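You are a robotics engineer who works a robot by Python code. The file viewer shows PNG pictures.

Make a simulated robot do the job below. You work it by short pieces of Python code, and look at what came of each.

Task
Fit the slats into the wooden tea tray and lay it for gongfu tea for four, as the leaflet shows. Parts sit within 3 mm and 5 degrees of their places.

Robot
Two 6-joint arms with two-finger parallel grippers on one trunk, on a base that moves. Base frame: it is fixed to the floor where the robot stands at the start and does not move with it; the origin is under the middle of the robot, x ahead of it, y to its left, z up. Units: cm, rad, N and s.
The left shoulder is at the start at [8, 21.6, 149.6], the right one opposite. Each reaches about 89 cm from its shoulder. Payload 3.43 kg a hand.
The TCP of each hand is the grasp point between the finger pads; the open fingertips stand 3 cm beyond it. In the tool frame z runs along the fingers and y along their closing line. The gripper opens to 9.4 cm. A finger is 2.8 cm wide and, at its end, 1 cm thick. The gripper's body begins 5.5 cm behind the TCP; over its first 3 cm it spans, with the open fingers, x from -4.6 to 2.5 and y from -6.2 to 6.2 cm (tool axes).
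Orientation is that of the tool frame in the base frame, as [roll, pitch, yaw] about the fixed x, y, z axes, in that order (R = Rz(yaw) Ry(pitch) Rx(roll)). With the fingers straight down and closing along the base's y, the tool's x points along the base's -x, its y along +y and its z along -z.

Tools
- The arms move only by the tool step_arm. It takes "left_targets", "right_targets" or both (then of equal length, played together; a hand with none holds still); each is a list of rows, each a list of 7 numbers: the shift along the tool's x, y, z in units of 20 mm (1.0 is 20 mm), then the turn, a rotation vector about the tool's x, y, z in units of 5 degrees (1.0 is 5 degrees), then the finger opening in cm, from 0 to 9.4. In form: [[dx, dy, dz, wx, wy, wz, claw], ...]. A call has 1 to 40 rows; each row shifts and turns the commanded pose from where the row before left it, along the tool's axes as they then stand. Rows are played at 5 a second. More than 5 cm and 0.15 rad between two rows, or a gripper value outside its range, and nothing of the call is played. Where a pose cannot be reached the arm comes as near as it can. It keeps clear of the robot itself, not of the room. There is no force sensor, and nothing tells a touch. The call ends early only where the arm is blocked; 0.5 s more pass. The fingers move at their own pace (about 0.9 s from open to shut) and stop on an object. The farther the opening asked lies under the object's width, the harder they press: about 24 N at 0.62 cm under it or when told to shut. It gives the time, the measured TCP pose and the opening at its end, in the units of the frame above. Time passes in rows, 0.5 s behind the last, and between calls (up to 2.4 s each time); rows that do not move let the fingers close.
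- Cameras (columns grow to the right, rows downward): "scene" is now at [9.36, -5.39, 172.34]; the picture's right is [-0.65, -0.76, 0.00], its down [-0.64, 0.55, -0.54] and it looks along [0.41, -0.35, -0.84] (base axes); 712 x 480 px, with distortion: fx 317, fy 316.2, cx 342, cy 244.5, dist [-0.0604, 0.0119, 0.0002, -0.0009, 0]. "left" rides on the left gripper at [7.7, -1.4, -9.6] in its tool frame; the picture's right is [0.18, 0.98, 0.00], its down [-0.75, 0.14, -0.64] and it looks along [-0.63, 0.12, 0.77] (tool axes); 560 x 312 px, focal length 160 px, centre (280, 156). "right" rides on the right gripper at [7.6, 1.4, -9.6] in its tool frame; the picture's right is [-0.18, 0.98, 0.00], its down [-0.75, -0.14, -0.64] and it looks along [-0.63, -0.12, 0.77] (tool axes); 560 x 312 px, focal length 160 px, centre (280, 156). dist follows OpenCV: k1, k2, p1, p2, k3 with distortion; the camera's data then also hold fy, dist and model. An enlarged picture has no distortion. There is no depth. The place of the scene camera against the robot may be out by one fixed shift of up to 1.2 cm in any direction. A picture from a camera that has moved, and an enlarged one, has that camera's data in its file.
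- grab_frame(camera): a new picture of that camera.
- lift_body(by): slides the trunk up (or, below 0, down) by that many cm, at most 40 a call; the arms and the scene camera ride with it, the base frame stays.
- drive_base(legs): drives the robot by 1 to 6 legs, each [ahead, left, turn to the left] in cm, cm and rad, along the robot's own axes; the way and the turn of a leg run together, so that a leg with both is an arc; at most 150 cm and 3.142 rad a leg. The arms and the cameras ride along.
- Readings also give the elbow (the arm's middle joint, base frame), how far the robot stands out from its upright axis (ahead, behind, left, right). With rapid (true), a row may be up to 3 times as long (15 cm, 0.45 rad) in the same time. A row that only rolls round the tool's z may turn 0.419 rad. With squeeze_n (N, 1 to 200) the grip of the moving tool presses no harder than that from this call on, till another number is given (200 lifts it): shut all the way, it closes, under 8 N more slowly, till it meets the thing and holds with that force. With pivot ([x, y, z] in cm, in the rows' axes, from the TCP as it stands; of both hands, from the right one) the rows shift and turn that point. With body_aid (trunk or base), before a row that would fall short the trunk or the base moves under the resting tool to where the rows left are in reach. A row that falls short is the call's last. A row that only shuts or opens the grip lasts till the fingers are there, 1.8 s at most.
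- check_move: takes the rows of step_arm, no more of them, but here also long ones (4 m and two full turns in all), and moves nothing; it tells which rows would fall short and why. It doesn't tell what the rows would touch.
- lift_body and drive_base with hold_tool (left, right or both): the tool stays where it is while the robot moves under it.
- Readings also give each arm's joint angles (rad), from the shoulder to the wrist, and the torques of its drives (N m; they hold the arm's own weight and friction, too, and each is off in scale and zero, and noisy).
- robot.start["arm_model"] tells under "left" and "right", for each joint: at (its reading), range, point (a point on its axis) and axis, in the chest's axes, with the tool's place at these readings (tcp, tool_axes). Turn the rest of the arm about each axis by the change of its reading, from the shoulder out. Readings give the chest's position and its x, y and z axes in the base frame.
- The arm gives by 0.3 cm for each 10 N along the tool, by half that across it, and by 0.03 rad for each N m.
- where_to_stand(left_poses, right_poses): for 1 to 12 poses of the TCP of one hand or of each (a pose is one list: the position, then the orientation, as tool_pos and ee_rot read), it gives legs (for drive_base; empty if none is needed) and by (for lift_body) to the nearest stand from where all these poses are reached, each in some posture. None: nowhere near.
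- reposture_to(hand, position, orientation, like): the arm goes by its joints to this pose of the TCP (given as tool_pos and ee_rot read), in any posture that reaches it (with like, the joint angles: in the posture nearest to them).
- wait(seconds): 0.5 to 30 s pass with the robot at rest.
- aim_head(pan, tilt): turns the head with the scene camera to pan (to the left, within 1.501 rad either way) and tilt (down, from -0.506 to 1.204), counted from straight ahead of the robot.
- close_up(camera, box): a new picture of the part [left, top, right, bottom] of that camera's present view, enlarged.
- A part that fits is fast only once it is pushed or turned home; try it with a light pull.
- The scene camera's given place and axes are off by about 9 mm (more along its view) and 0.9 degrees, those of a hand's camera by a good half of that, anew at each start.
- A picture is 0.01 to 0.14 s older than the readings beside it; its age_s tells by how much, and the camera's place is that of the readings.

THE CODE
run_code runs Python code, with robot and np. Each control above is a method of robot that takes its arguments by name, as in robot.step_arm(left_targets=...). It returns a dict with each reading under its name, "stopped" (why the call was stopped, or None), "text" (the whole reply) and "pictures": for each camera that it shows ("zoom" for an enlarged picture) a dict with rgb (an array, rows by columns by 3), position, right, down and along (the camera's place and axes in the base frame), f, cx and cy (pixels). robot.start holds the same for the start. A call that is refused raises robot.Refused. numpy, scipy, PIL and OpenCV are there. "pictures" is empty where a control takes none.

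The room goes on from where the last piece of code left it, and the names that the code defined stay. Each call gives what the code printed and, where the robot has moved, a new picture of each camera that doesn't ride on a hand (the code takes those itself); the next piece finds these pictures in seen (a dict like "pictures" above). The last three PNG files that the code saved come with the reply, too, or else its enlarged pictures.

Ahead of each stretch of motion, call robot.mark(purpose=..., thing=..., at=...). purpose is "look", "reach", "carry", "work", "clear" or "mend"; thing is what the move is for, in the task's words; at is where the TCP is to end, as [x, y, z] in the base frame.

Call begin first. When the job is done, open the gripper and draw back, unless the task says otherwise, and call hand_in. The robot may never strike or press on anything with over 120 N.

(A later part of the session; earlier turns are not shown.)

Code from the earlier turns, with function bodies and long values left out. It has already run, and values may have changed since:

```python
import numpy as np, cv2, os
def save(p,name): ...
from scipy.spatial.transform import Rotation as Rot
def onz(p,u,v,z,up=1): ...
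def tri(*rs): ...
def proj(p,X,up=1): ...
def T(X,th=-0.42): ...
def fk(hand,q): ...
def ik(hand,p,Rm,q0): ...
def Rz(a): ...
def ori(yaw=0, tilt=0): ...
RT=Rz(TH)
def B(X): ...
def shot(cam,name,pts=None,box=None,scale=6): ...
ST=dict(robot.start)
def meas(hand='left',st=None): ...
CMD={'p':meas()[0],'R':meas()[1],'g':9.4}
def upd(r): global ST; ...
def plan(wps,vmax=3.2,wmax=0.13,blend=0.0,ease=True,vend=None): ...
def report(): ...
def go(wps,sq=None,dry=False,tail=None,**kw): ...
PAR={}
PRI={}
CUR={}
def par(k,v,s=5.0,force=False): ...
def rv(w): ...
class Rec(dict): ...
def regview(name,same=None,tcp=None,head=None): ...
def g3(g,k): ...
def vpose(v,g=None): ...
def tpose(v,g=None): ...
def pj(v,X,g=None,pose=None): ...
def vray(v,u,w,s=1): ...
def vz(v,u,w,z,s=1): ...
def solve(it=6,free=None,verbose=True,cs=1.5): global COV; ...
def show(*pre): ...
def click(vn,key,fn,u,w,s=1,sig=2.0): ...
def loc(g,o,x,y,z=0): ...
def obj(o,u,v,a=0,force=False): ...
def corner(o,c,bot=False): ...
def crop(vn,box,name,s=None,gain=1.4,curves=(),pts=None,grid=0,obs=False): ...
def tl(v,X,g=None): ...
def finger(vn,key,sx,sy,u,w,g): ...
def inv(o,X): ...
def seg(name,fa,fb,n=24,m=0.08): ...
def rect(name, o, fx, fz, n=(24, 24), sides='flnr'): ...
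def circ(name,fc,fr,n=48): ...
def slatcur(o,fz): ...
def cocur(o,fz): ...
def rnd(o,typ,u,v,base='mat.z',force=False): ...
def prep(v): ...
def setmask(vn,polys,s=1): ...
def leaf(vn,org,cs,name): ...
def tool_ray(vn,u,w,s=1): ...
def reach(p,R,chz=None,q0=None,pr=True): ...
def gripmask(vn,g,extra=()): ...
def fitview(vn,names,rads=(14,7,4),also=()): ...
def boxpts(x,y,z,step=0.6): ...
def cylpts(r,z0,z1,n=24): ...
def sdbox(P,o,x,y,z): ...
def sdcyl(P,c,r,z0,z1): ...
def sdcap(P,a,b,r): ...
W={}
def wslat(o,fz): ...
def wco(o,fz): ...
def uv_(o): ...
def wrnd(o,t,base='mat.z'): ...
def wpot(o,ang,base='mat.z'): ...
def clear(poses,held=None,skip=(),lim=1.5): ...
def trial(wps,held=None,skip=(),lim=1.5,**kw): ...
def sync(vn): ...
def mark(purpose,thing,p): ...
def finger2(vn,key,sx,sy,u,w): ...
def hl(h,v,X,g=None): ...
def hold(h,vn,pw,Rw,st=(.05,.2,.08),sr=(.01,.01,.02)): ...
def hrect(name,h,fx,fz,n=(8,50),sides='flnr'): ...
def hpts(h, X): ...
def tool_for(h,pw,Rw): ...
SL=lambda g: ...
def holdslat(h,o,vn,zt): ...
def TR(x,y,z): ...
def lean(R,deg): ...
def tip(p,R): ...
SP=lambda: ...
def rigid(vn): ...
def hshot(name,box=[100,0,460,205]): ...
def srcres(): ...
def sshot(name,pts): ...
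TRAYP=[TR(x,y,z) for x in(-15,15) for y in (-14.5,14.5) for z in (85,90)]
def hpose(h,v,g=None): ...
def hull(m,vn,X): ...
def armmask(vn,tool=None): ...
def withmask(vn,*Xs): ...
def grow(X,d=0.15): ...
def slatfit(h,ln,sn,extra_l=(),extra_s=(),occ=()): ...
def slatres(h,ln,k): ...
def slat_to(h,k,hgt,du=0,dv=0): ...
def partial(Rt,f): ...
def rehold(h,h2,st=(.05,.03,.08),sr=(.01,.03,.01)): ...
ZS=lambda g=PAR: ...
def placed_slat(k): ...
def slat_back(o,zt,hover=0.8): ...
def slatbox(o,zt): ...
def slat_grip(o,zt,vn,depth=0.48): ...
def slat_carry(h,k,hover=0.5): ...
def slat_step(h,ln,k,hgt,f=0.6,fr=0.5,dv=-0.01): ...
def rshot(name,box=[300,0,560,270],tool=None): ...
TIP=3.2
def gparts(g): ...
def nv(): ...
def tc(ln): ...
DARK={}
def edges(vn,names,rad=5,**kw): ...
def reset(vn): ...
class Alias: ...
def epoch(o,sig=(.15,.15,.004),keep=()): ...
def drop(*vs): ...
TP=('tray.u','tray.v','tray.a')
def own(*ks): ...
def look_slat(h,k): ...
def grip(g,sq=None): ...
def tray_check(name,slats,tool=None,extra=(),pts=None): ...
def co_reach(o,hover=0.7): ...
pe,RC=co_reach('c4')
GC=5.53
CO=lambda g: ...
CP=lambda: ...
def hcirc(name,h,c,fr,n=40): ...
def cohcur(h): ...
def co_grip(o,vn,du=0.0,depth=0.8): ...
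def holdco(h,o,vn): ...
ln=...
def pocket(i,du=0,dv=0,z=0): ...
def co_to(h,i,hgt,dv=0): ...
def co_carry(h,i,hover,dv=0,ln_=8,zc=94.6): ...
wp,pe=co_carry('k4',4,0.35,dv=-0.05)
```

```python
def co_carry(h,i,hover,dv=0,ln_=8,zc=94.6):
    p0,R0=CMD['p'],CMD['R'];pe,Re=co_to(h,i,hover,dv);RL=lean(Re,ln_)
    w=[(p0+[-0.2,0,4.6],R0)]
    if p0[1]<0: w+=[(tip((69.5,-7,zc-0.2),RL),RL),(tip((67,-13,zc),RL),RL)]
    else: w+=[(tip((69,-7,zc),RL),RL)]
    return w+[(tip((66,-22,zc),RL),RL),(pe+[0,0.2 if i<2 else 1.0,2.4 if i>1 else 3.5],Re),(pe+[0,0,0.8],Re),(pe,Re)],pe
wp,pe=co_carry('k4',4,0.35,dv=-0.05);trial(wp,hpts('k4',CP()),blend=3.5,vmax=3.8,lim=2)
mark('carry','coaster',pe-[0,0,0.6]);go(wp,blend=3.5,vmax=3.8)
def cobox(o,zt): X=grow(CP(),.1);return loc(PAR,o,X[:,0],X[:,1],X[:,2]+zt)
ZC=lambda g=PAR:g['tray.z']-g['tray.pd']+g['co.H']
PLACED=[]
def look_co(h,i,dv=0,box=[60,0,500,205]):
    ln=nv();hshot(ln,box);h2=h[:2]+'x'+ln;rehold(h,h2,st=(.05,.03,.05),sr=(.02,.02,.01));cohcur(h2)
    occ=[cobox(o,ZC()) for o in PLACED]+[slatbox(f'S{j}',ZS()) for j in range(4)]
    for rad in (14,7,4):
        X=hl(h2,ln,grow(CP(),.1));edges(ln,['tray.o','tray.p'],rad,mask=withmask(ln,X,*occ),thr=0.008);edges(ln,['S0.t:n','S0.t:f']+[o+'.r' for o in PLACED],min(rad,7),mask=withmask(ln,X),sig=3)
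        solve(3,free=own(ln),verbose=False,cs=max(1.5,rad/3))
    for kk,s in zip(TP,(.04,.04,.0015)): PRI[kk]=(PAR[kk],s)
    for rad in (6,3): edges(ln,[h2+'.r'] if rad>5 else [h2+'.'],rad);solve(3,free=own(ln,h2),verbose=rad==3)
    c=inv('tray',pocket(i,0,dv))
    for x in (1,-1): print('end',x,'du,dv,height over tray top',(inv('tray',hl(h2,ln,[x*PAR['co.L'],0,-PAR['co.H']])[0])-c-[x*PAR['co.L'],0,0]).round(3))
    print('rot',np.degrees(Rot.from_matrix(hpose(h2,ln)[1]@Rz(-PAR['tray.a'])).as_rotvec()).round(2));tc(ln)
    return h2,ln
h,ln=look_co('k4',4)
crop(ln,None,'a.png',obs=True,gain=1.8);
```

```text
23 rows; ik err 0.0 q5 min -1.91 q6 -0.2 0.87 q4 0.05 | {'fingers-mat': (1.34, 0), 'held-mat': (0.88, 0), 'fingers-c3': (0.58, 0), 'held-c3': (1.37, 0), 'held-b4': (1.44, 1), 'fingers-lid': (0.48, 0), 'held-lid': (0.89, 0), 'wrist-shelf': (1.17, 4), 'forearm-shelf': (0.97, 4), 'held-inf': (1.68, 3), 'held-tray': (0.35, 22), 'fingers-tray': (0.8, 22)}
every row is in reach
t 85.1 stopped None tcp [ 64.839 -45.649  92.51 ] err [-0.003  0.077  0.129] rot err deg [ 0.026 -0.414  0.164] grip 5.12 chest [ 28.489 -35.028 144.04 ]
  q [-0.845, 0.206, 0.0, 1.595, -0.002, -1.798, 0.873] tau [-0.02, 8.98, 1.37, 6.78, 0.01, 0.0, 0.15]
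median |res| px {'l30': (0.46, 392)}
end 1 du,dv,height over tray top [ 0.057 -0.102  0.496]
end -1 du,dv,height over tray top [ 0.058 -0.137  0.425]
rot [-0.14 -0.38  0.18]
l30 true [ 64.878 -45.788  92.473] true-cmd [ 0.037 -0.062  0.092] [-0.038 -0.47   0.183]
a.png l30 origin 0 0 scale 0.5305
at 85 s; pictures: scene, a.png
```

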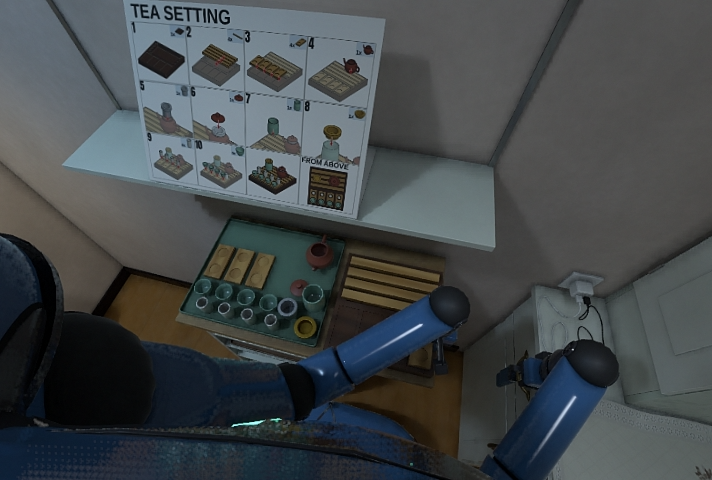

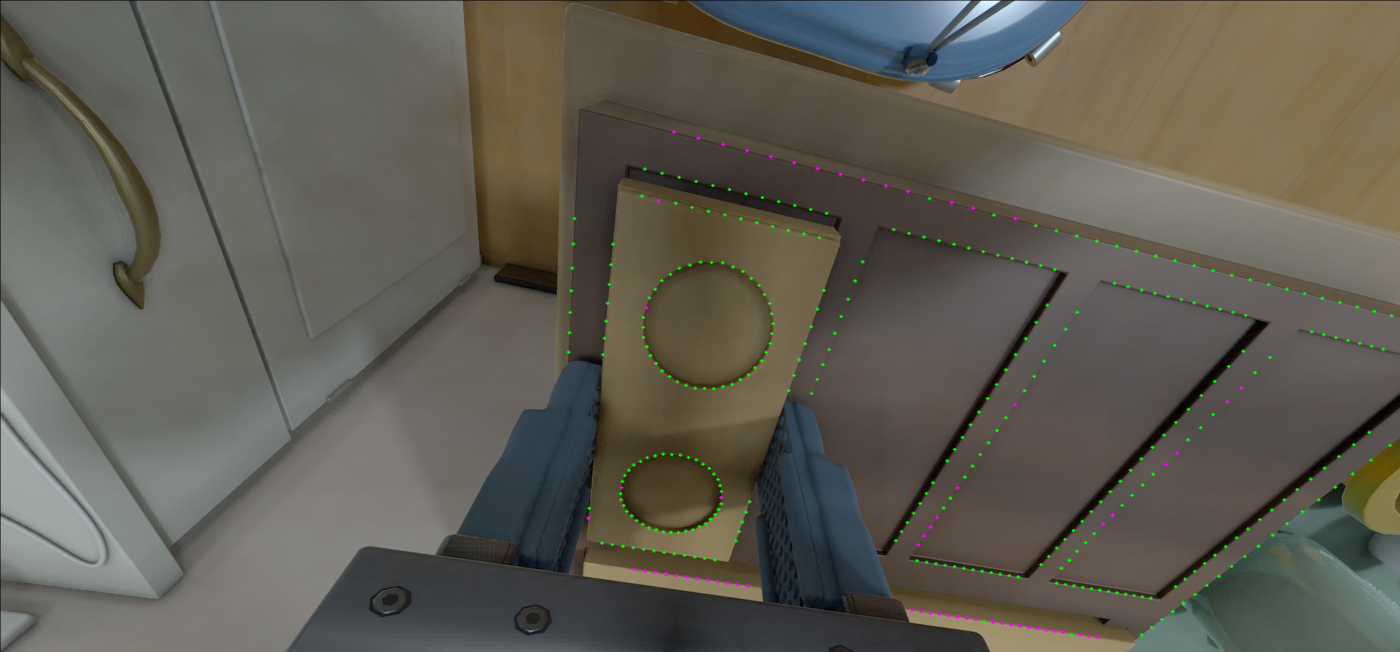

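```python
for i in range(4): rect(f'trd.q{i+1}','tray',lambda g,i=i:(g['tray.p0'],g['tray.p1'],(1.5-i)*g['tray.pp']-g['tray.pw'],(1.5-i)*g['tray.pp']+g['tray.pw']),lambda g:g['tray.z']-g['tray.pd'],(20,12),'l');DARK[f'trd.q{i+1}:l']=(0,1)
for rad in (6,3): edges(ln,['trd.q2','trd.q3'],rad);solve(3,free=own('tray.pd'),verbose=False)
show('tray.pd')
def co_step(h,ln,i,hgt,dv=0,f=0.7,fr=0.5,v=0.25):
    sync(ln);pw,Rw=hpose(h,ln);p,R=co_to(h,i,hgt,dv);R2=partial(R,fr)
    tgt=pocket(i,0,dv,PAR['co.H']+hgt);tgt[:2]=pw[:2]+f*(tgt[:2]-pw[:2]);p=tgt-R2@g3(PAR,h+'.t');print('move',p-CMD['p'])
    go([(np.r_[p[:2],CMD['p'][2]-0.2],R2),(p,R2)],vmax=v,blend=0.1)
co_step(h,ln,4,-PAR['tray.pd']-0.03,dv=-0.05);drop(ln)
h,ln=look_co(h,4)
```

```text
tray.pd=0.375(0.013)
move [-0.027  0.042 -0.867]
t 86.2 stopped None tcp [ 64.891 -45.691  91.95 ] err [0.04  0.055 0.344] rot err deg [-0.009 -0.019  0.073] grip 5.12 chest [ 28.442 -34.972 144.05 ]
  q [-0.843, 0.204, 0.0, 1.576, 0.0, -1.778, 0.871] tau [-0.77, 7.78, 1.03, 3.87, 0.08, 0.03, 0.14]
median |res| px {'l31': (0.4, 359)}
end 1 du,dv,height over tray top [ 0.056 -0.053 -0.175]
end -1 du,dv,height over tray top [ 0.056 -0.09  -0.162]
rot [-0.22  0.06  0.2 ]
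l31 true [ 64.887 -45.738  91.832] true-cmd [0.037 0.008 0.226] [-0.101 -0.082  0.079]
at 86 s; pictures: scene, 1163_zoom.png, 1164_zoom.png, 1165_zoom.png
```

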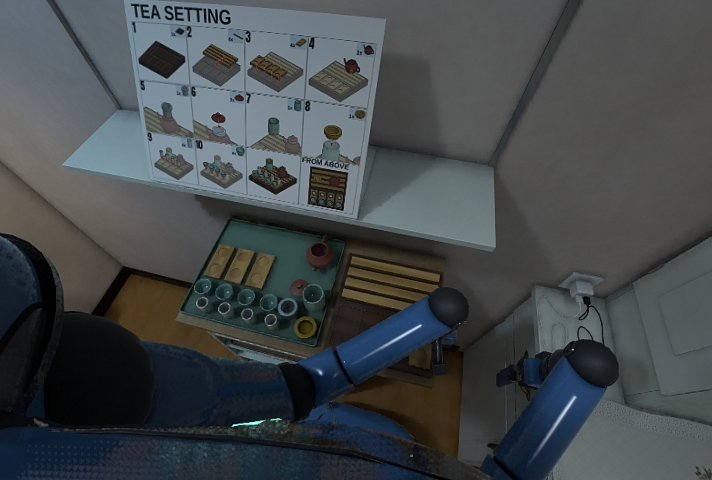

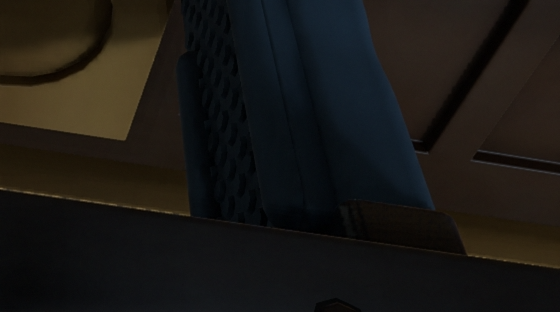

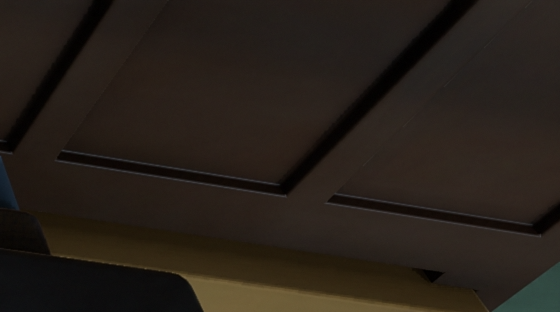

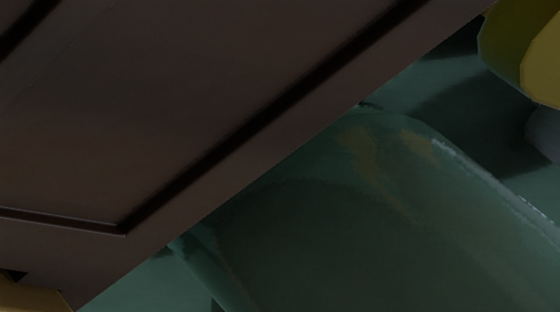

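```python
PAR['tray.pd']=0.22
for i in range(4): DARK[f'trd.p{i+1}:f']=(1,0)
for rad in (4,3): edges(ln,['trd.p2','trd.p3'],rad);solve(3,free=own('tray.pd'),verbose=False)
show('tray.pd')
c=pj(ln,pocket(3,5.6))[0];crop(ln,[c[0]-200,c[1]-80,c[0]+400,c[1]+90],'a.png',gain=2.2,obs=True)
v=shot('right','r1',box=[400,40,560,180]);crop('r1',None,'b.png',gain=1.8,s=1.0);
```

```text
tray.pd=0.257(0.020)
a.png l31 origin 1353 969 scale 2.3333
b.png r1 origin 0 0 scale 1.0
at 86 s; pictures: a.png, b.png
```

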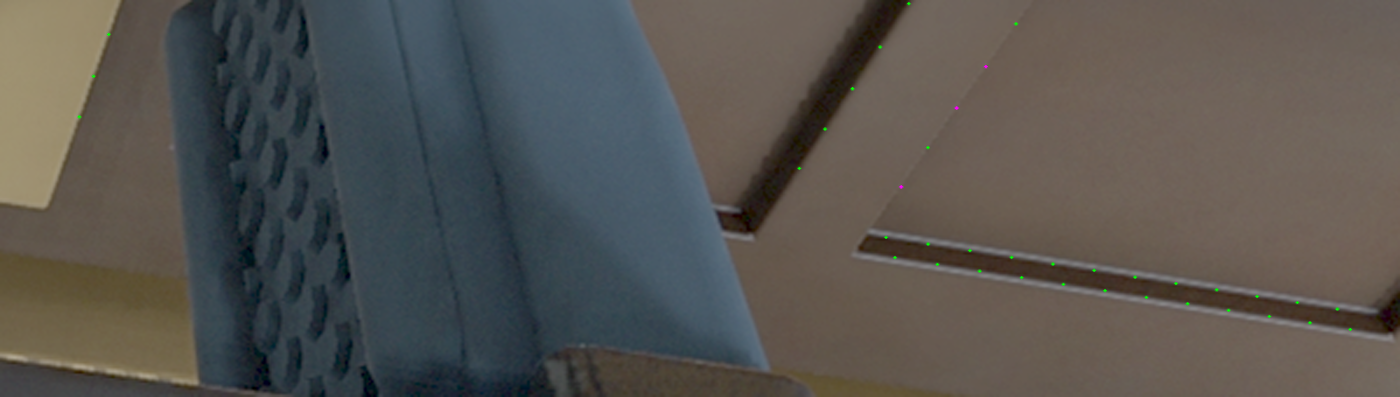

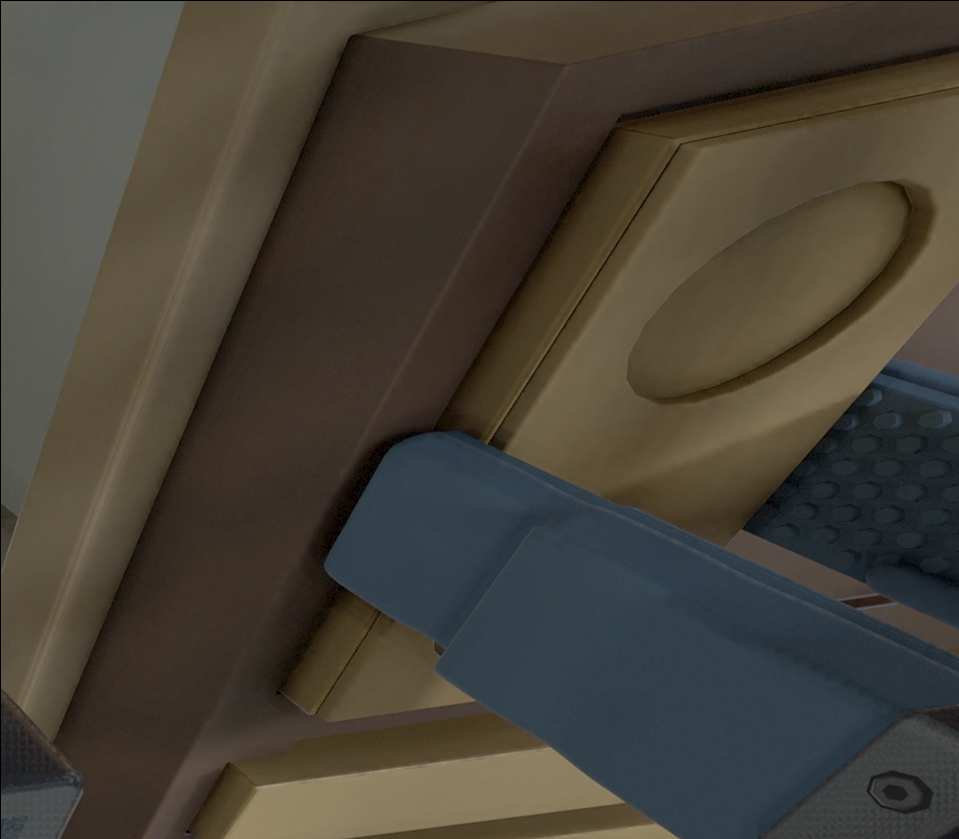

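```python
PD=0.17
ZC=lambda g=PAR:g['tray.z']-PD+g['co.H']
def placed_co(i,h=None,ln=None):
    o=f'K{i}'
    if h: p,R=hpose(h,ln);obj(o,p[0],p[1],np.arctan2(R[1,0],R[0,0]),True)
    for a,s in zip('uva',(.08,.08,.01)): PRI[f'{o}.{a}']=(PAR[f'{o}.{a}'],s)
    cocur(o,ZC);wco(o,ZC)
    if o not in PLACED: PLACED.append(o)
placed_co(4,h,ln);drop(ln)
mark('clear','coaster',CMD['p']+[0,0,5.7])
go([(CMD['p']+[0,0,0.2],CMD['R'])],vmax=0.3,tail=[GC])
z0=ST['chest position'][2];r=robot.lift_body(by=5.4);upd(r);CH=RT.T@np.array(ST['chest position']);CMD['p']=CMD['p']+[0,0,5.4];report()
def co_back(o,du=0.0,zc=94.0):
    p0,R0=CMD['p'],CMD['R'];pe,RC=co_reach(o);pe=loc(PAR,o,du,0,pe[2]);RL=lean(RC,7)
    w=[(p0+[0,0,2.0],R0,GC)] if p0[2]<95 else []
    return w+[(tip((66.5,-23,zc),RL),RL,GC),(tip((68.5,-10,zc),RL),RL,GC),(pe+[-0.6,-0.6,2.2],RC,GC),(pe,RC,GC)],pe
wp,pe=co_back('c3');trial(wp,blend=4,vmax=4.2,lim=2)
```

```text
t 87.2 stopped None tcp [ 64.856 -45.663  91.91 ] err [0.006 0.084 0.104] rot err deg [-0.009 -0.019  0.073] grip 5.56 chest [ 28.484 -35.041 144.04 ]
  q [-0.843, 0.202, 0.0, 1.58, 0.0, -1.778, 0.871] tau [-0.04, 9.01, 1.2, 6.06, -0.01, -0.11, 0.08]
t 88.4 stopped None tcp [ 64.885 -45.628  97.02 ] err [ 0.034  0.118 -0.186] rot err deg [-0.009 -0.019  0.073] grip 5.56 chest [ 28.503 -35.207 149.46 ]
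  q [-0.843, 0.202, 0.0, 1.576, 0.0, -1.777, 0.873] tau [0.31, 8.53, 1.01, 7.44, -0.11, -0.26, 0.05]
20 rows; ik err 0.0 q5 min -1.79 q6 -0.36 0.86 q4 0.04 | {'fingers-jug': (1.62, 10), 'forearm-shelf': (1.92, 12), 'fingers-c2': (0.72, 19), 'fingers-c3': (0.72, 19)}
every row is in reach
at 88 s; pictures: scene
```

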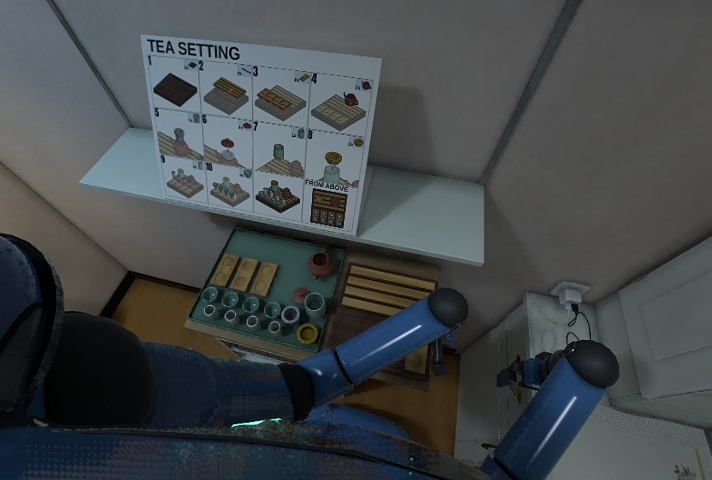

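```python
def co_fetch(o,h,others):
    wp,pe=co_back(o);mark('reach','coaster',pe-[0,0,1.5]);go(wp,blend=4,vmax=4.2)
    ln=nv();hshot(ln,[100,0,460,205]);fitview(ln,[o,*others]);tc(ln)
    if np.abs(tpose(ln)[0]-CMD['p'])[:2].max()>0.35: print('check');return ln
    co_grip(o,ln)
    if abs(meas()[0][2]-CMD['p'][2])>0.25: print('blocked');return ln
    grip(4.75)
    ln=nv();hshot(ln,[100,0,460,205]);fitview(ln,others);tc(ln);holdco(h,o,ln);return ln
ln=co_fetch('c3','k3',['c1','c2','b2','b3','b4','lid'])
crop(ln,None,'a.png',obs=True,gain=1.6,s=.45)
def tray_check(name,slats=(),tool=None,extra=(),cos=(),pts=None):
    sshot(name,pts or TRAYP);armmask(name,tool)
    for kk,s in zip(TP,(.1,.1,.003)): PRI[kk]=(PAR[kk],s)
    occ=[cobox(o,ZC()) for o in PLACED]+[slatbox(f'S{j}',ZS()) for j in range(4)]
    for rad in (6,3): edges(name,['tray.o','tray.p'],rad,mask=withmask(name,*occ));edges(name,extra,rad);solve(3,free=own(name,*TP),verbose=False)
    show('tray.u','tray.v','tray.a')
    for k in slats:
        placed_slat(k)
        for rad in (4,2): edges(name,[f'S{k}.t'],rad);solve(3,free=own(f'S{k}'),verbose=False)
        print('slat',k,(inv('tray',[PAR[f'S{k}.u'],PAR[f'S{k}.v'],0])-[PAR['tray.n0']+k*PAR['tray.np'],0,0])[:2],round(np.degrees(PAR[f'S{k}.a']-PAR['tray.a']),2))
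    for i in cos:
        placed_co(i)
        for rad in (4,2): edges(name,[f'K{i}.'],rad);solve(3,free=own(f'K{i}'),verbose=False)
        print('coaster',i,(inv('tray',[PAR[f'K{i}.u'],PAR[f'K{i}.v'],0])-inv('tray',pocket(i)))[:2],round(np.degrees(PAR[f'K{i}.a']-PAR['tray.a']),2))
tray_check('st2',[0,1,2,3],ln,extra=['str','jug','pot'],cos=[4])
crop('st2',None,'b.png',obs=True,gain=1.7,s=1);drop('st2')
sync(ln);wp,pe=co_carry('k3',3,0.35,dv=0.0);trial(wp,hpts('k3',CP()),blend=3.5,vmax=3.8,lim=1.6)
```

```text
t 92.9 stopped None tcp [74.594  1.715 90.41 ] err [ 0.076  0.109 -0.049] rot err deg [-0.033 -0.058 -0.399] grip 5.56 chest [ 28.499 -35.198 149.46 ]
  q [0.386, 0.154, 0.0, 1.431, 0.002, -1.585, -0.367] tau [0.29, 7.57, 0.49, 6.17, -0.12, -0.15, 0.03]
median |res| px {'l32': (0.34, 467)}
l32 true [74.578  1.687 90.397] true-cmd [ 0.06   0.081 -0.061] [-0.155 -0.117 -0.343]
t 93.8 stopped None tcp [74.613  1.45  89.05 ] err [ 0.083 -0.172  0.091] rot err deg [-0.213  0.556  0.255] grip 5.56 chest [ 28.486 -35.193 149.46 ]
  q [0.384, 0.162, 0.0, 1.37, 0.002, -1.543, -0.354] tau [-0.65, 8.7, 0.49, 5.8, -0.07, -0.01, 0.11]
t 94.8 stopped None tcp [74.647  1.498 88.88 ] err [ 0.117 -0.124 -0.079] rot err deg [-0.213  0.556  0.255] grip 5.11 chest [ 28.49  -35.202 149.46 ]
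  q [0.382, 0.164, 0.0, 1.374, 0.002, -1.545, -0.354] tau [-0.54, 8.49, 0.7, 5.54, -0.15, 0.09, 0.06]
median |res| px {'l33': (0.31, 317)}
l33 true [74.585  1.573 88.95 ] true-cmd [ 0.055 -0.05  -0.009] [-0.176  0.442  0.293]
median |res| px {'l33': (0.41, 123)}
k3.tx=0.035(0.010)  k3.rx=-0.000(0.004)  k3.ty=-0.007(0.006)  k3.ry=0.002(0.003)  k3.tz=2.399(0.019)  k3.rz=0.001(0.002)
a.png l33 origin 0 0 scale 0.45
tray.u=71.837(0.025)
tray.v=-35.919(0.013)
tray.a=0.023(0.001)
slat 0 [-0.041  0.01 ] -0.02
slat 1 [-0.004  0.046] -0.25
slat 2 [-0.069  0.06 ] -0.02
slat 3 [ 0.036 -0.031] -0.01
coaster 4 [-0.011 -0.063] 0.15
b.png st2 origin 0 0 scale 1
22 rows; ik err 0.0 q5 min -1.75 q6 -0.36 0.77 q4 0.04 | {'fingers-mat': (1.32, 0), 'held-mat': (0.82, 0), 'fingers-c2': (0.59, 0), 'held-c2': (1.39, 0), 'held-b3': (1.45, 1), 'wrist-shelf': (1.29, 5), 'forearm-shelf': (1.09, 5), 'fingers-K4': (0.51, 21), 'fingers-tray': (0.84, 21), 'held-tray': (0.35, 21), 'held-K4': (1.28, 21)}
every row is in reach
at 95 s; pictures: scene, a.png, b.png
```

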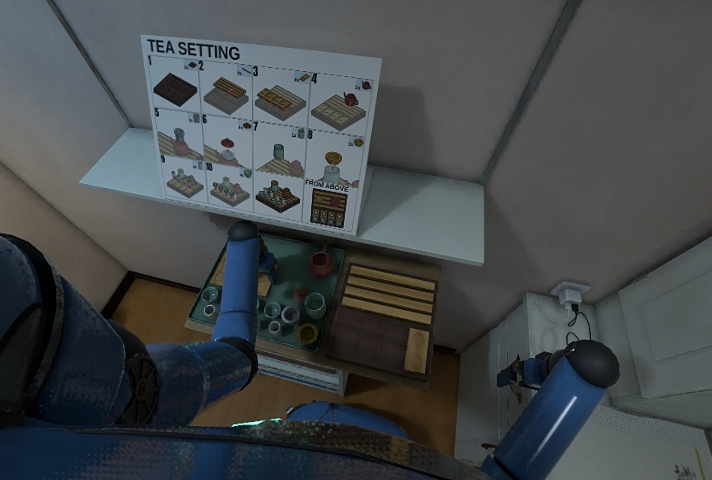

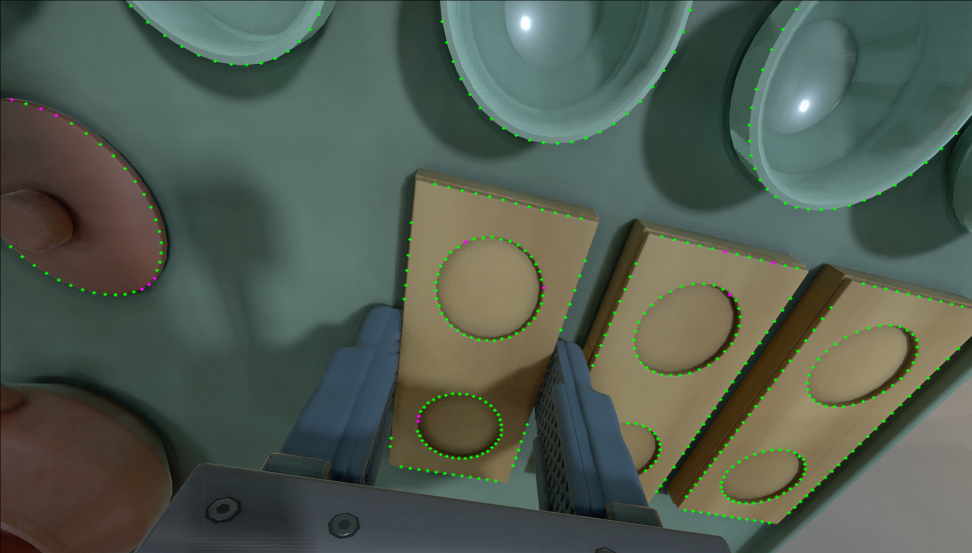

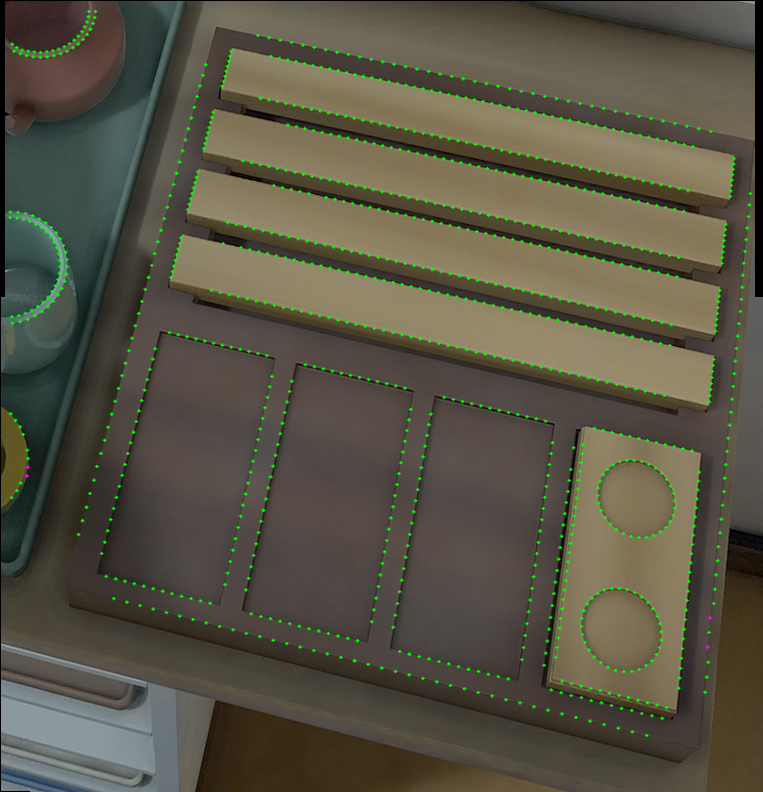

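```python
wp,pe=co_carry('k3',3,0.85,dv=0.0);wp[-2]=(pe+[0,0,0.6],wp[-2][1])
mark('carry','coaster',pe-[0,0,1.0]);go(wp,blend=3.5,vmax=3.8)
h,ln=look_co('k3',3)
crop(ln,None,'a.png',obs=True,gain=1.8,s=.45);
```

```text
t 99.5 stopped None tcp [ 64.182 -39.174  92.53 ] err [-0.044  0.105 -0.4  ] rot err deg [ 0.266 -0.354  0.09 ] grip 5.11 chest [ 28.49  -35.202 149.46 ]
  q [-0.745, 0.056, 0.0, 1.623, 0.0, -1.679, 0.773] tau [0.55, 7.36, 0.74, 6.66, 0.07, -0.01, -0.04]
median |res| px {'l34': (0.45, 378)}
end 1 du,dv,height over tray top [-0.095  0.034  0.663]
end -1 du,dv,height over tray top [-0.095  0.013  0.606]
rot [ 0.3  -0.3   0.11]
l34 true [ 64.106 -39.277  92.705] true-cmd [-0.12   0.001 -0.225] [ 0.224 -0.363  0.069]
a.png l34 origin 0 0 scale 0.45
at 100 s; pictures: scene, a.png
```

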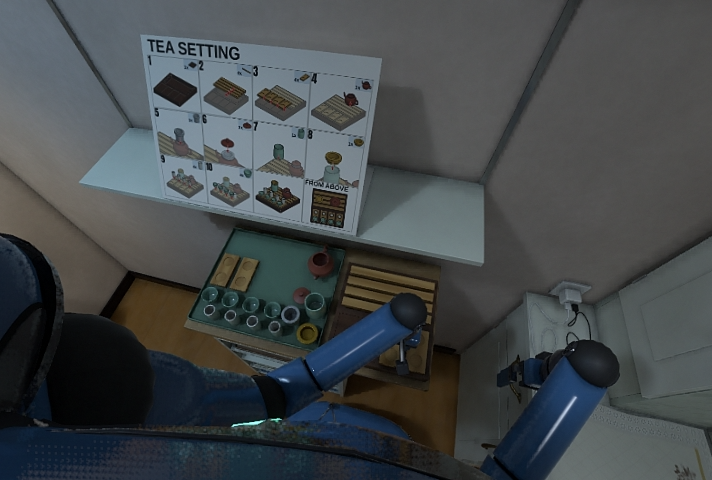

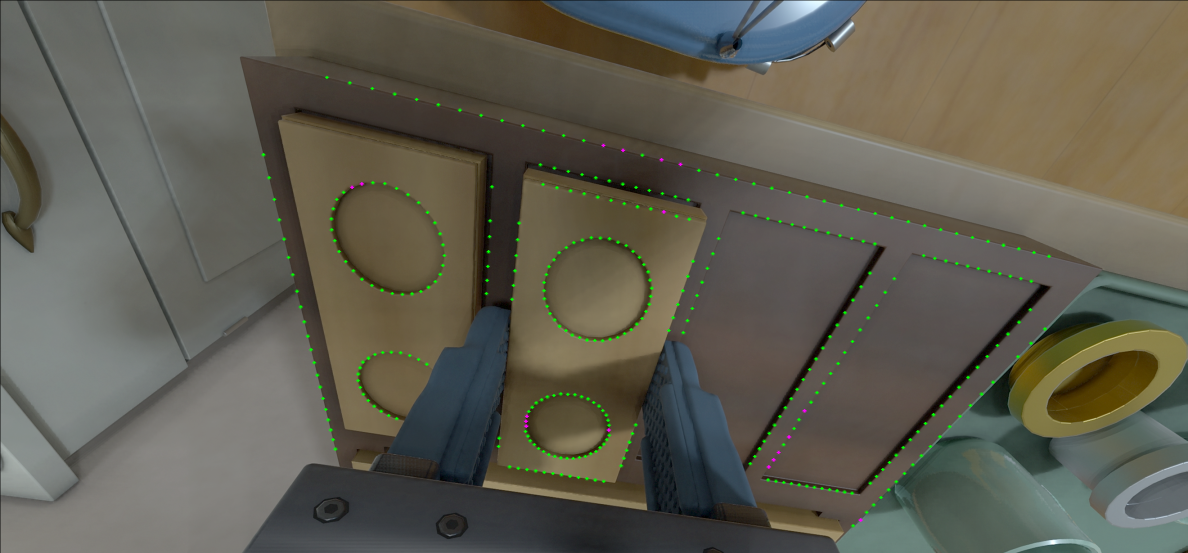

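```python
co_step(h,ln,3,-PD-0.1,dv=-0.01,f=0.6,fr=0.3);drop(ln)
h,ln=look_co(h,3,box=[100,0,460,205])
crop(ln,None,'a.png',obs=True,gain=1.8,s=.35);
```

```text
move [ 0.065 -0.011 -0.905]
t 100.7 stopped None tcp [ 64.256 -39.217  91.81 ] err [0.085 0.07  0.009] rot err deg [-0.001  0.202 -0.061] grip 5.11 chest [ 28.469 -35.179 149.47 ]
  q [-0.742, 0.059, 0.0, 1.593, 0.005, -1.655, 0.768] tau [0.24, 6.92, 0.86, 5.48, -0.05, 0.06, 0.08]
median |res| px {'l35': (0.44, 365)}
end 1 du,dv,height over tray top [-0.048  0.017 -0.159]
end -1 du,dv,height over tray top [-0.048  0.003 -0.166]
rot [ 0.06 -0.03  0.07]
l35 true [ 64.169 -39.277  91.906] true-cmd [-0.001  0.011  0.106] [-0.08   0.122 -0.004]
a.png l35 origin 0 0 scale 0.35
at 101 s; pictures: scene, a.png
```

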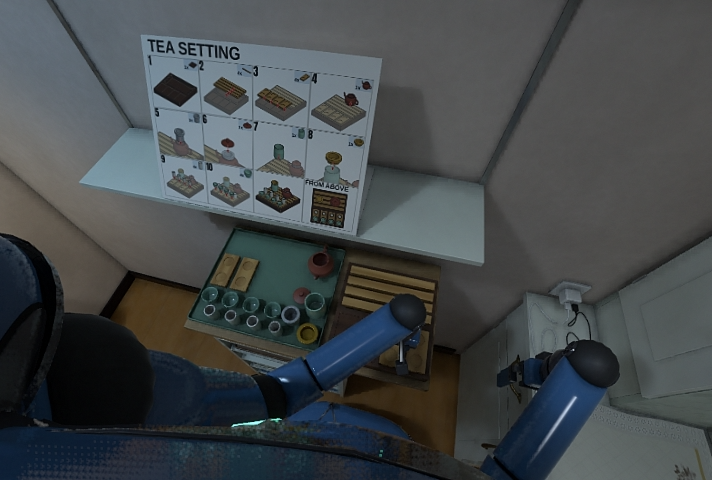

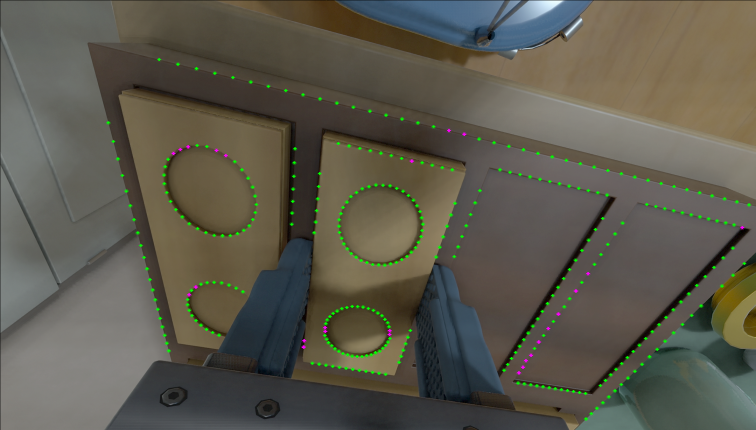

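```python
GC=5.49
placed_co(3,h,ln);drop(ln);mark('clear','coaster',CMD['p']+[0,0,3]);grip(GC)
def co_back(o,du=0.0,zc=94.0):
    p0,R0=CMD['p'],CMD['R'];pe,RC=co_reach(o);pe=loc(PAR,o,du,0,pe[2]);RL=lean(RC,7)
    return [(p0+[0,0,3.4],R0,GC),(tip((66.5,-22,zc),RL),RL,GC),(tip((68.5,-9,zc),RL),RL,GC),(pe+[-0.5,-0.6,2.2],RC,GC),(pe,RC,GC)],pe
def co_grip(o,vn,du=0.0,depth=0.8):
    sync(vn);RC=ori(np.degrees(PAR[o+'.a']));pg=loc(PAR,o,du,0,PAR['mat.z']+PAR['co.H']+TIP-depth);pg[:2]=CMD['p'][:2]+0.6*(pg[:2]-CMD['p'][:2]);RC=partial(RC,.3)
    go([(pg+[0,0,depth+0.25],RC),(pg,RC)],vmax=0.5,blend=0.2)
trial(co_back('c2')[0],blend=4,vmax=4.2,lim=1.6)
ln=co_fetch('c2','k2',['c1','b1','b2','b3'])
crop(ln,None,'a.png',obs=True,gain=1.6,s=.35)
tray_check('st2',[],ln,extra=['str','jug','pot'],cos=[4,3]);drop('st2')
sync(ln);wp,pe=co_carry('k2',2,0.9,dv=0.0);wp[-2]=(pe+[0,0,0.6],wp[-2][1]);trial(wp,hpts('k2',CP()),blend=3.5,vmax=3.8,lim=1.6)
```

```text
t 101.5 stopped None tcp [ 64.372 -39.33   91.77 ] err [ 0.201 -0.042 -0.031] rot err deg [-0.001  0.202 -0.061] grip 5.54 chest [ 28.517 -35.212 149.45 ]
  q [-0.742, 0.059, 0.0, 1.588, 0.005, -1.651, 0.768] tau [-0.09, 6.86, 0.41, 6.36, -0.21, -0.08, 0.05]
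22 rows; ik err 0.0 q5 min -1.76 q6 -0.5 0.77 q4 0.04 | {'fingers-tray': (1.08, 0), 'fingers-K4': (0.14, 0), 'fingers-K3': (0.15, 0), 'fingers-c1': (0.72, 21), 'fingers-c2': (0.72, 21)}
every row is in reach
t 106.4 stopped None tcp [74.464  8.185 90.39 ] err [ 0.103  0.075 -0.069] rot err deg [-0.211  0.224 -0.075] grip 5.54 chest [ 28.495 -35.189 149.46 ]
  q [0.525, 0.236, 0.0, 1.321, 0.002, -1.559, -0.499] tau [-0.51, 9.49, 1.07, 6.15, -0.17, -0.03, 0.12]
median |res| px {'l36': (0.35, 291)}
l36 true [74.446  8.168 90.389] true-cmd [ 0.085  0.058 -0.069] [-0.228  0.082 -0.058]
t 107.4 stopped None tcp [74.489  8.032 88.96 ] err [ 0.094 -0.102  0.001] rot err deg [0.008 0.054 0.079] grip 5.54 chest [ 28.504 -35.185 149.46 ]
  q [0.524, 0.243, 0.0, 1.265, 0.002, -1.511, -0.499] tau [-0.15, 9.24, 0.99, 6.26, -0.04, -0.04, 0.07]
t 108.4 stopped None tcp [74.461  7.997 89.01 ] err [ 0.065 -0.136  0.051] rot err deg [0.36  0.177 0.078] grip 5.12 chest [ 28.477 -35.197 149.46 ]
  q [0.52, 0.241, 0.0, 1.269, -0.005, -1.511, -0.494] tau [-0.22, 8.98, 0.07, 5.86, -0.14, 0.03, 0.09]
median |res| px {'l37': (0.32, 153)}
l37 true [74.374  8.089 88.949] true-cmd [-0.021 -0.045 -0.01 ] [0.276 0.177 0.024]
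median |res| px {'l37': (0.4, 123)}
k2.tx=-0.014(0.010)  k2.rx=0.000(0.004)  k2.ty=-0.003(0.006)  k2.ry=0.002(0.003)  k2.tz=2.395(0.019)  k2.rz=-0.001(0.002)
a.png l37 origin 0 0 scale 0.35
tray.u=71.846(0.025)
tray.v=-35.922(0.013)
tray.a=0.023(0.001)
coaster 4 [-0.02 -0.06] 0.14
coaster 3 [-0.057  0.011] -0.02
22 rows; ik err 0.0 q5 min -1.77 q6 -0.5 0.63 q4 0.04 | {'fingers-mat': (1.3, 0), 'held-mat': (0.8, 0), 'fingers-c1': (0.56, 0), 'held-c1': (1.35, 0), 'held-b2': (1.45, 1), 'wrist-shelf': (1.27, 6), 'forearm-shelf': (1.08, 6), 'held-tray': (0.9, 21), 'fingers-K3': (0.51, 21), 'held-K3': (1.22, 21), 'fingers-tray': (1.4, 21)}
every row is in reach
at 108 s; pictures: scene, a.png
```

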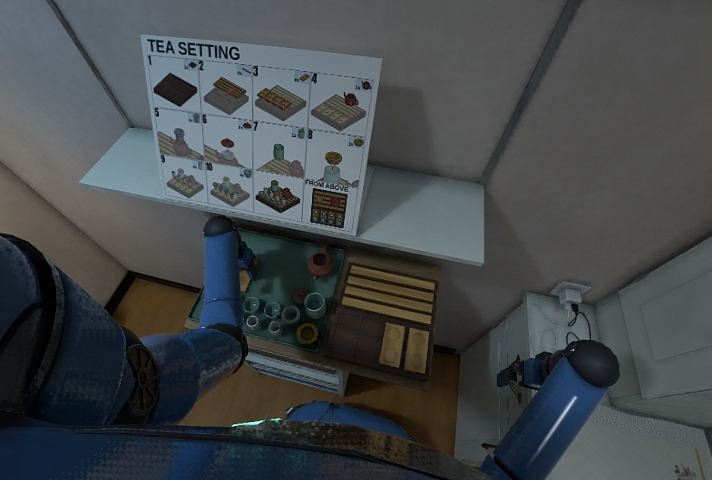

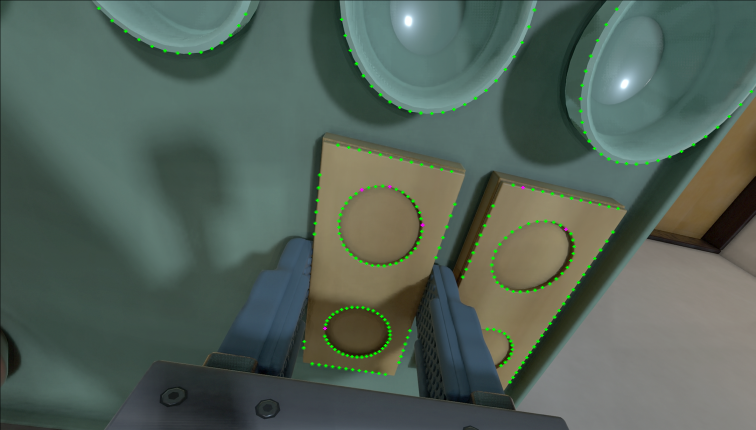

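```python
lnprev=ln
def co_place(h,i,wp,pe,dv=-0.01):
    mark('carry','coaster',pe-[0,0,1.0]);go(wp,blend=3.5,vmax=3.8)
    h,ln=look_co(h,i,box=[80,0,480,205]);e=inv('tray',hpose(h,ln)[0])-inv('tray',pocket(i))
    if np.abs(e[:2]).max()>0.25: print('check');return h,ln
    co_step(h,ln,i,-PD-0.1,dv=dv,f=0.6,fr=0.3);drop(ln)
    return look_co(h,i,box=[100,0,460,205])
h,ln=co_place('k2',2,wp,pe)
crop(ln,None,'a.png',obs=True,gain=1.8,s=.35)
crop('l36',[1400,300,2160,1100],'b.png',gain=1.6,s=1,grid=100);
```

```text
t 113.2 stopped None tcp [ 63.958 -32.812  93.04 ] err [-0.074  0.089  0.064] rot err deg [-0.025 -0.195 -0.098] grip 5.12 chest [ 28.499 -35.198 149.46 ]
  q [-0.609, -0.056, 0.0, 1.759, -0.002, -1.703, 0.634] tau [-0.82, 5.7, 0.97, 6.24, -0.05, -0.06, -0.01]
median |res| px {'l38': (0.39, 385)}
end 1 du,dv,height over tray top [-0.007 -0.037  1.009]
end -1 du,dv,height over tray top [-0.007 -0.03   0.989]
rot [-0.01 -0.11 -0.04]
l38 true [ 64.02  -32.932  93.062] true-cmd [-0.012 -0.031  0.086] [-0.068 -0.172 -0.079]
move [ 0.007  0.014 -1.269]
t 114.6 stopped None tcp [ 64.136 -32.842  91.9  ] err [0.109 0.076 0.107] rot err deg [ 0.096  0.003 -0.031] grip 5.12 chest [ 28.464 -35.192 149.47 ]
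  q [-0.607, -0.056, 0.0, 1.721, -0.002, -1.669, 0.632] tau [-0.69, 5.48, 0.59, 5.45, 0.26, 0.13, 0.09]
median |res| px {'l39': (0.47, 329)}
end 1 du,dv,height over tray top [-0.033  0.034 -0.174]
end -1 du,dv,height over tray top [-0.033  0.032 -0.166]
rot [0.06 0.05 0.01]
l39 true [ 64.001 -32.869  91.888] true-cmd [-0.025  0.049  0.095] [0.041 0.05  0.024]
a.png l39 origin 0 0 scale 0.35
b.png l36 origin 1400 300 scale 1
at 115 s; pictures: scene, a.png, b.png
```

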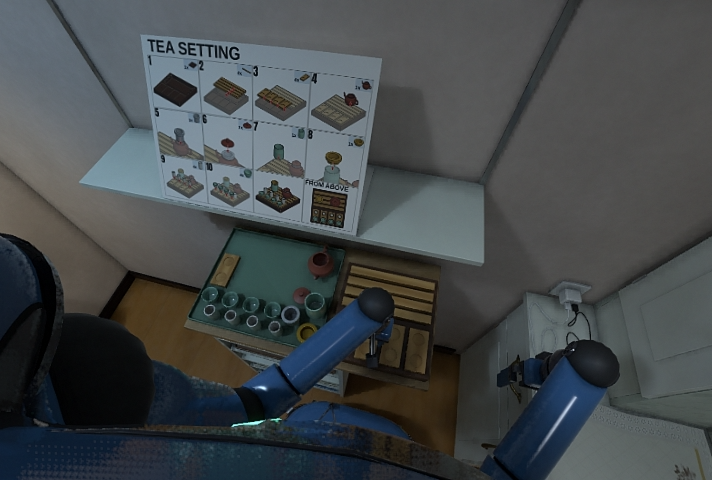

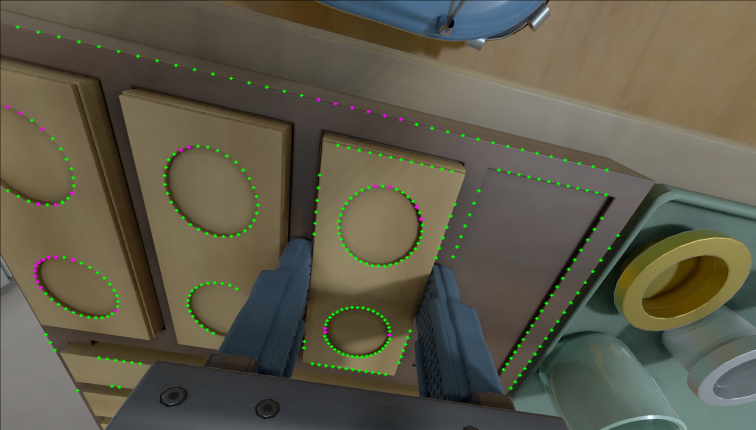

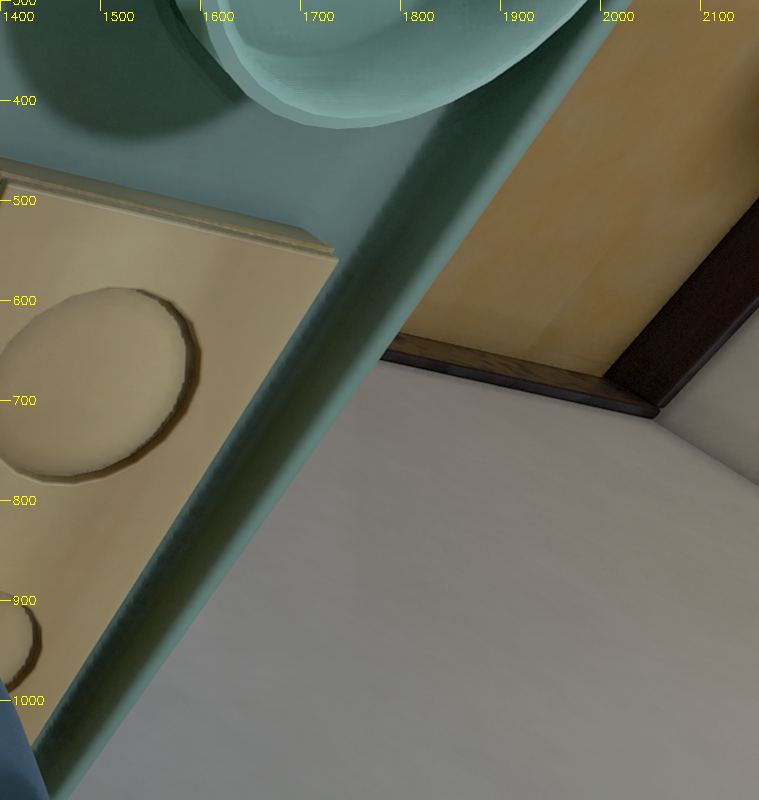

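```python
crop('s0',[40,380,140,560],'a.png',s=5,gain=1.8,grid=20)
for z in (85.8,86.1,86.4,86.7,87):
    print(z,'l36 outer',inv('c1',vz('l36',1750,712,z))[:2],'inner',inv('c1',vz('l36',1725,712,z))[:2],'s0 outer',inv('c1',vz('s0',74,480,z))[:2],'sm1',inv('c1',vz('sm1',330,355,z,1.073))[:2])
crop('sm1',[230,250,420,480],'b.png',s=4,gain=1.8,grid=20);
```

```text
a.png s0 origin 40 380 scale 5
85.8 l36 outer [-3.091  4.826] inner [-3.004  4.42 ] s0 outer [0.449 4.316] sm1 [-0.611  3.838]
86.1 l36 outer [-3.193  4.579] inner [-3.108  4.181] s0 outer [0.226 4.253] sm1 [-0.742  3.651]
86.4 l36 outer [-3.295  4.332] inner [-3.212  3.943] s0 outer [0.004 4.19 ] sm1 [-0.872  3.465]
86.7 l36 outer [-3.398  4.086] inner [-3.316  3.704] s0 outer [-0.218  4.127] sm1 [-1.002  3.278]
87 l36 outer [-3.5    3.839] inner [-3.42   3.465] s0 outer [-0.44   4.064] sm1 [-1.133  3.091]
b.png sm1 origin 230 250 scale 4
at 115 s; pictures: a.png, b.png
```

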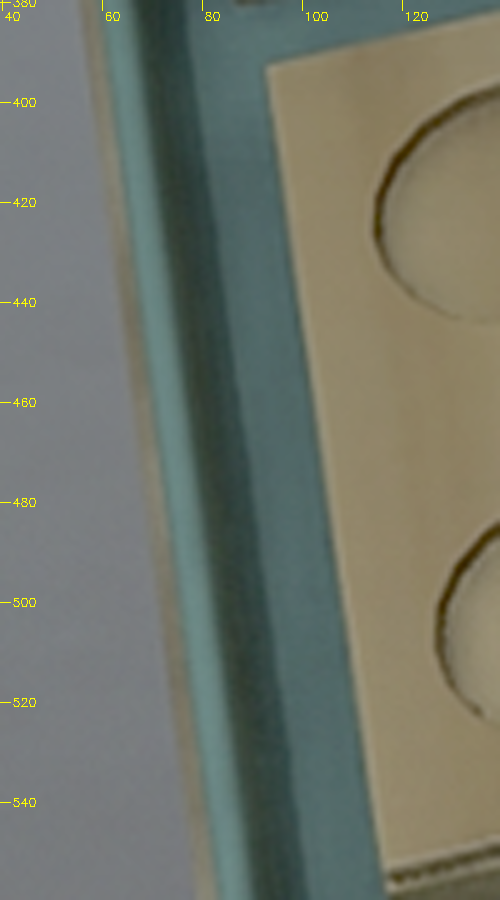

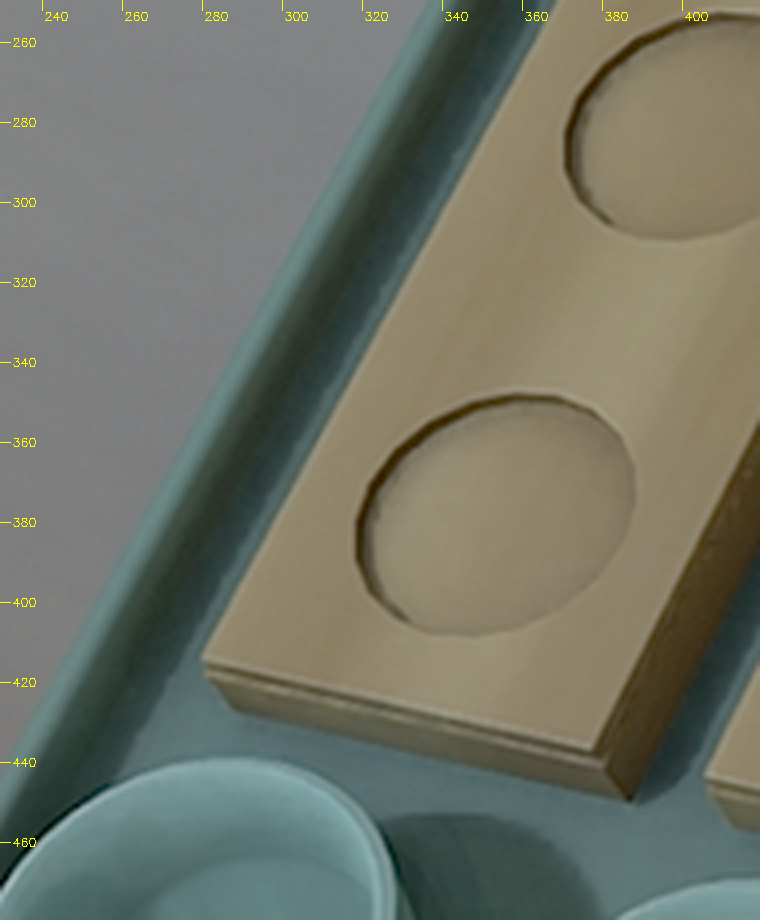

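```python
placed_co(2,h,ln);drop(ln);mark('clear','coaster',CMD['p']+[0,0,3]);grip(GC)
wp,pe=co_back('c1');wp[-1]=(pe+[0,-0.04,0],wp[-1][1],GC);trial(wp,blend=4,vmax=4.2,lim=1.6)
mark('reach','coaster',pe-[0,0,1.5]);go(wp,blend=4,vmax=4.2)
ln=nv();hshot(ln,[100,0,460,205]);fitview(ln,['c1','b1','b2']);tc(ln)
print(inv('c1',tpose(ln)[0]))
crop(ln,None,'a.png',obs=True,gain=1.6,s=.55,curves=[loc(PAR,'c1',np.linspace(-6,6,30),y,86.4) for y in (3.87,4.28)]);
```

```text
t 115.3 stopped None tcp [ 64.2   -32.814  91.74 ] err [ 0.173  0.105 -0.053] rot err deg [ 0.094  0.117 -0.088] grip 5.52 chest [ 28.513 -35.203 149.45 ]
  q [-0.607, -0.056, 0.0, 1.717, -0.002, -1.665, 0.632] tau [-0.69, 5.41, 0.57, 6.43, -0.04, 0.01, 0.17]
22 rows; ik err 0.0 q5 min -1.76 q6 -0.62 0.63 q4 0.04 | {'fingers-tray': (1.07, 0), 'fingers-K3': (0.05, 0), 'fingers-K2': (0.11, 0), 'fingers-c1': (0.71, 21)}
every row is in reach
t 120.1 stopped None tcp [74.257 14.609 90.55 ] err [0.045 0.036 0.091] rot err deg [-0.026  0.114  0.004] grip 5.52 chest [ 28.504 -35.185 149.46 ]
  q [0.646, 0.346, 0.0, 1.164, 0.0, -1.511, -0.62] tau [0.08, 9.97, 0.74, 6.23, -0.1, -0.18, 0.08]
median |res| px {'l40': (0.36, 173)}
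l40 true [74.272 14.713 90.41 ] true-cmd [ 0.06   0.14  -0.049] [-0.06   0.076  0.026]
[ 0.063  0.098 90.41 ]
a.png l40 origin 0 0 scale 0.55
at 120 s; pictures: scene, a.png
```

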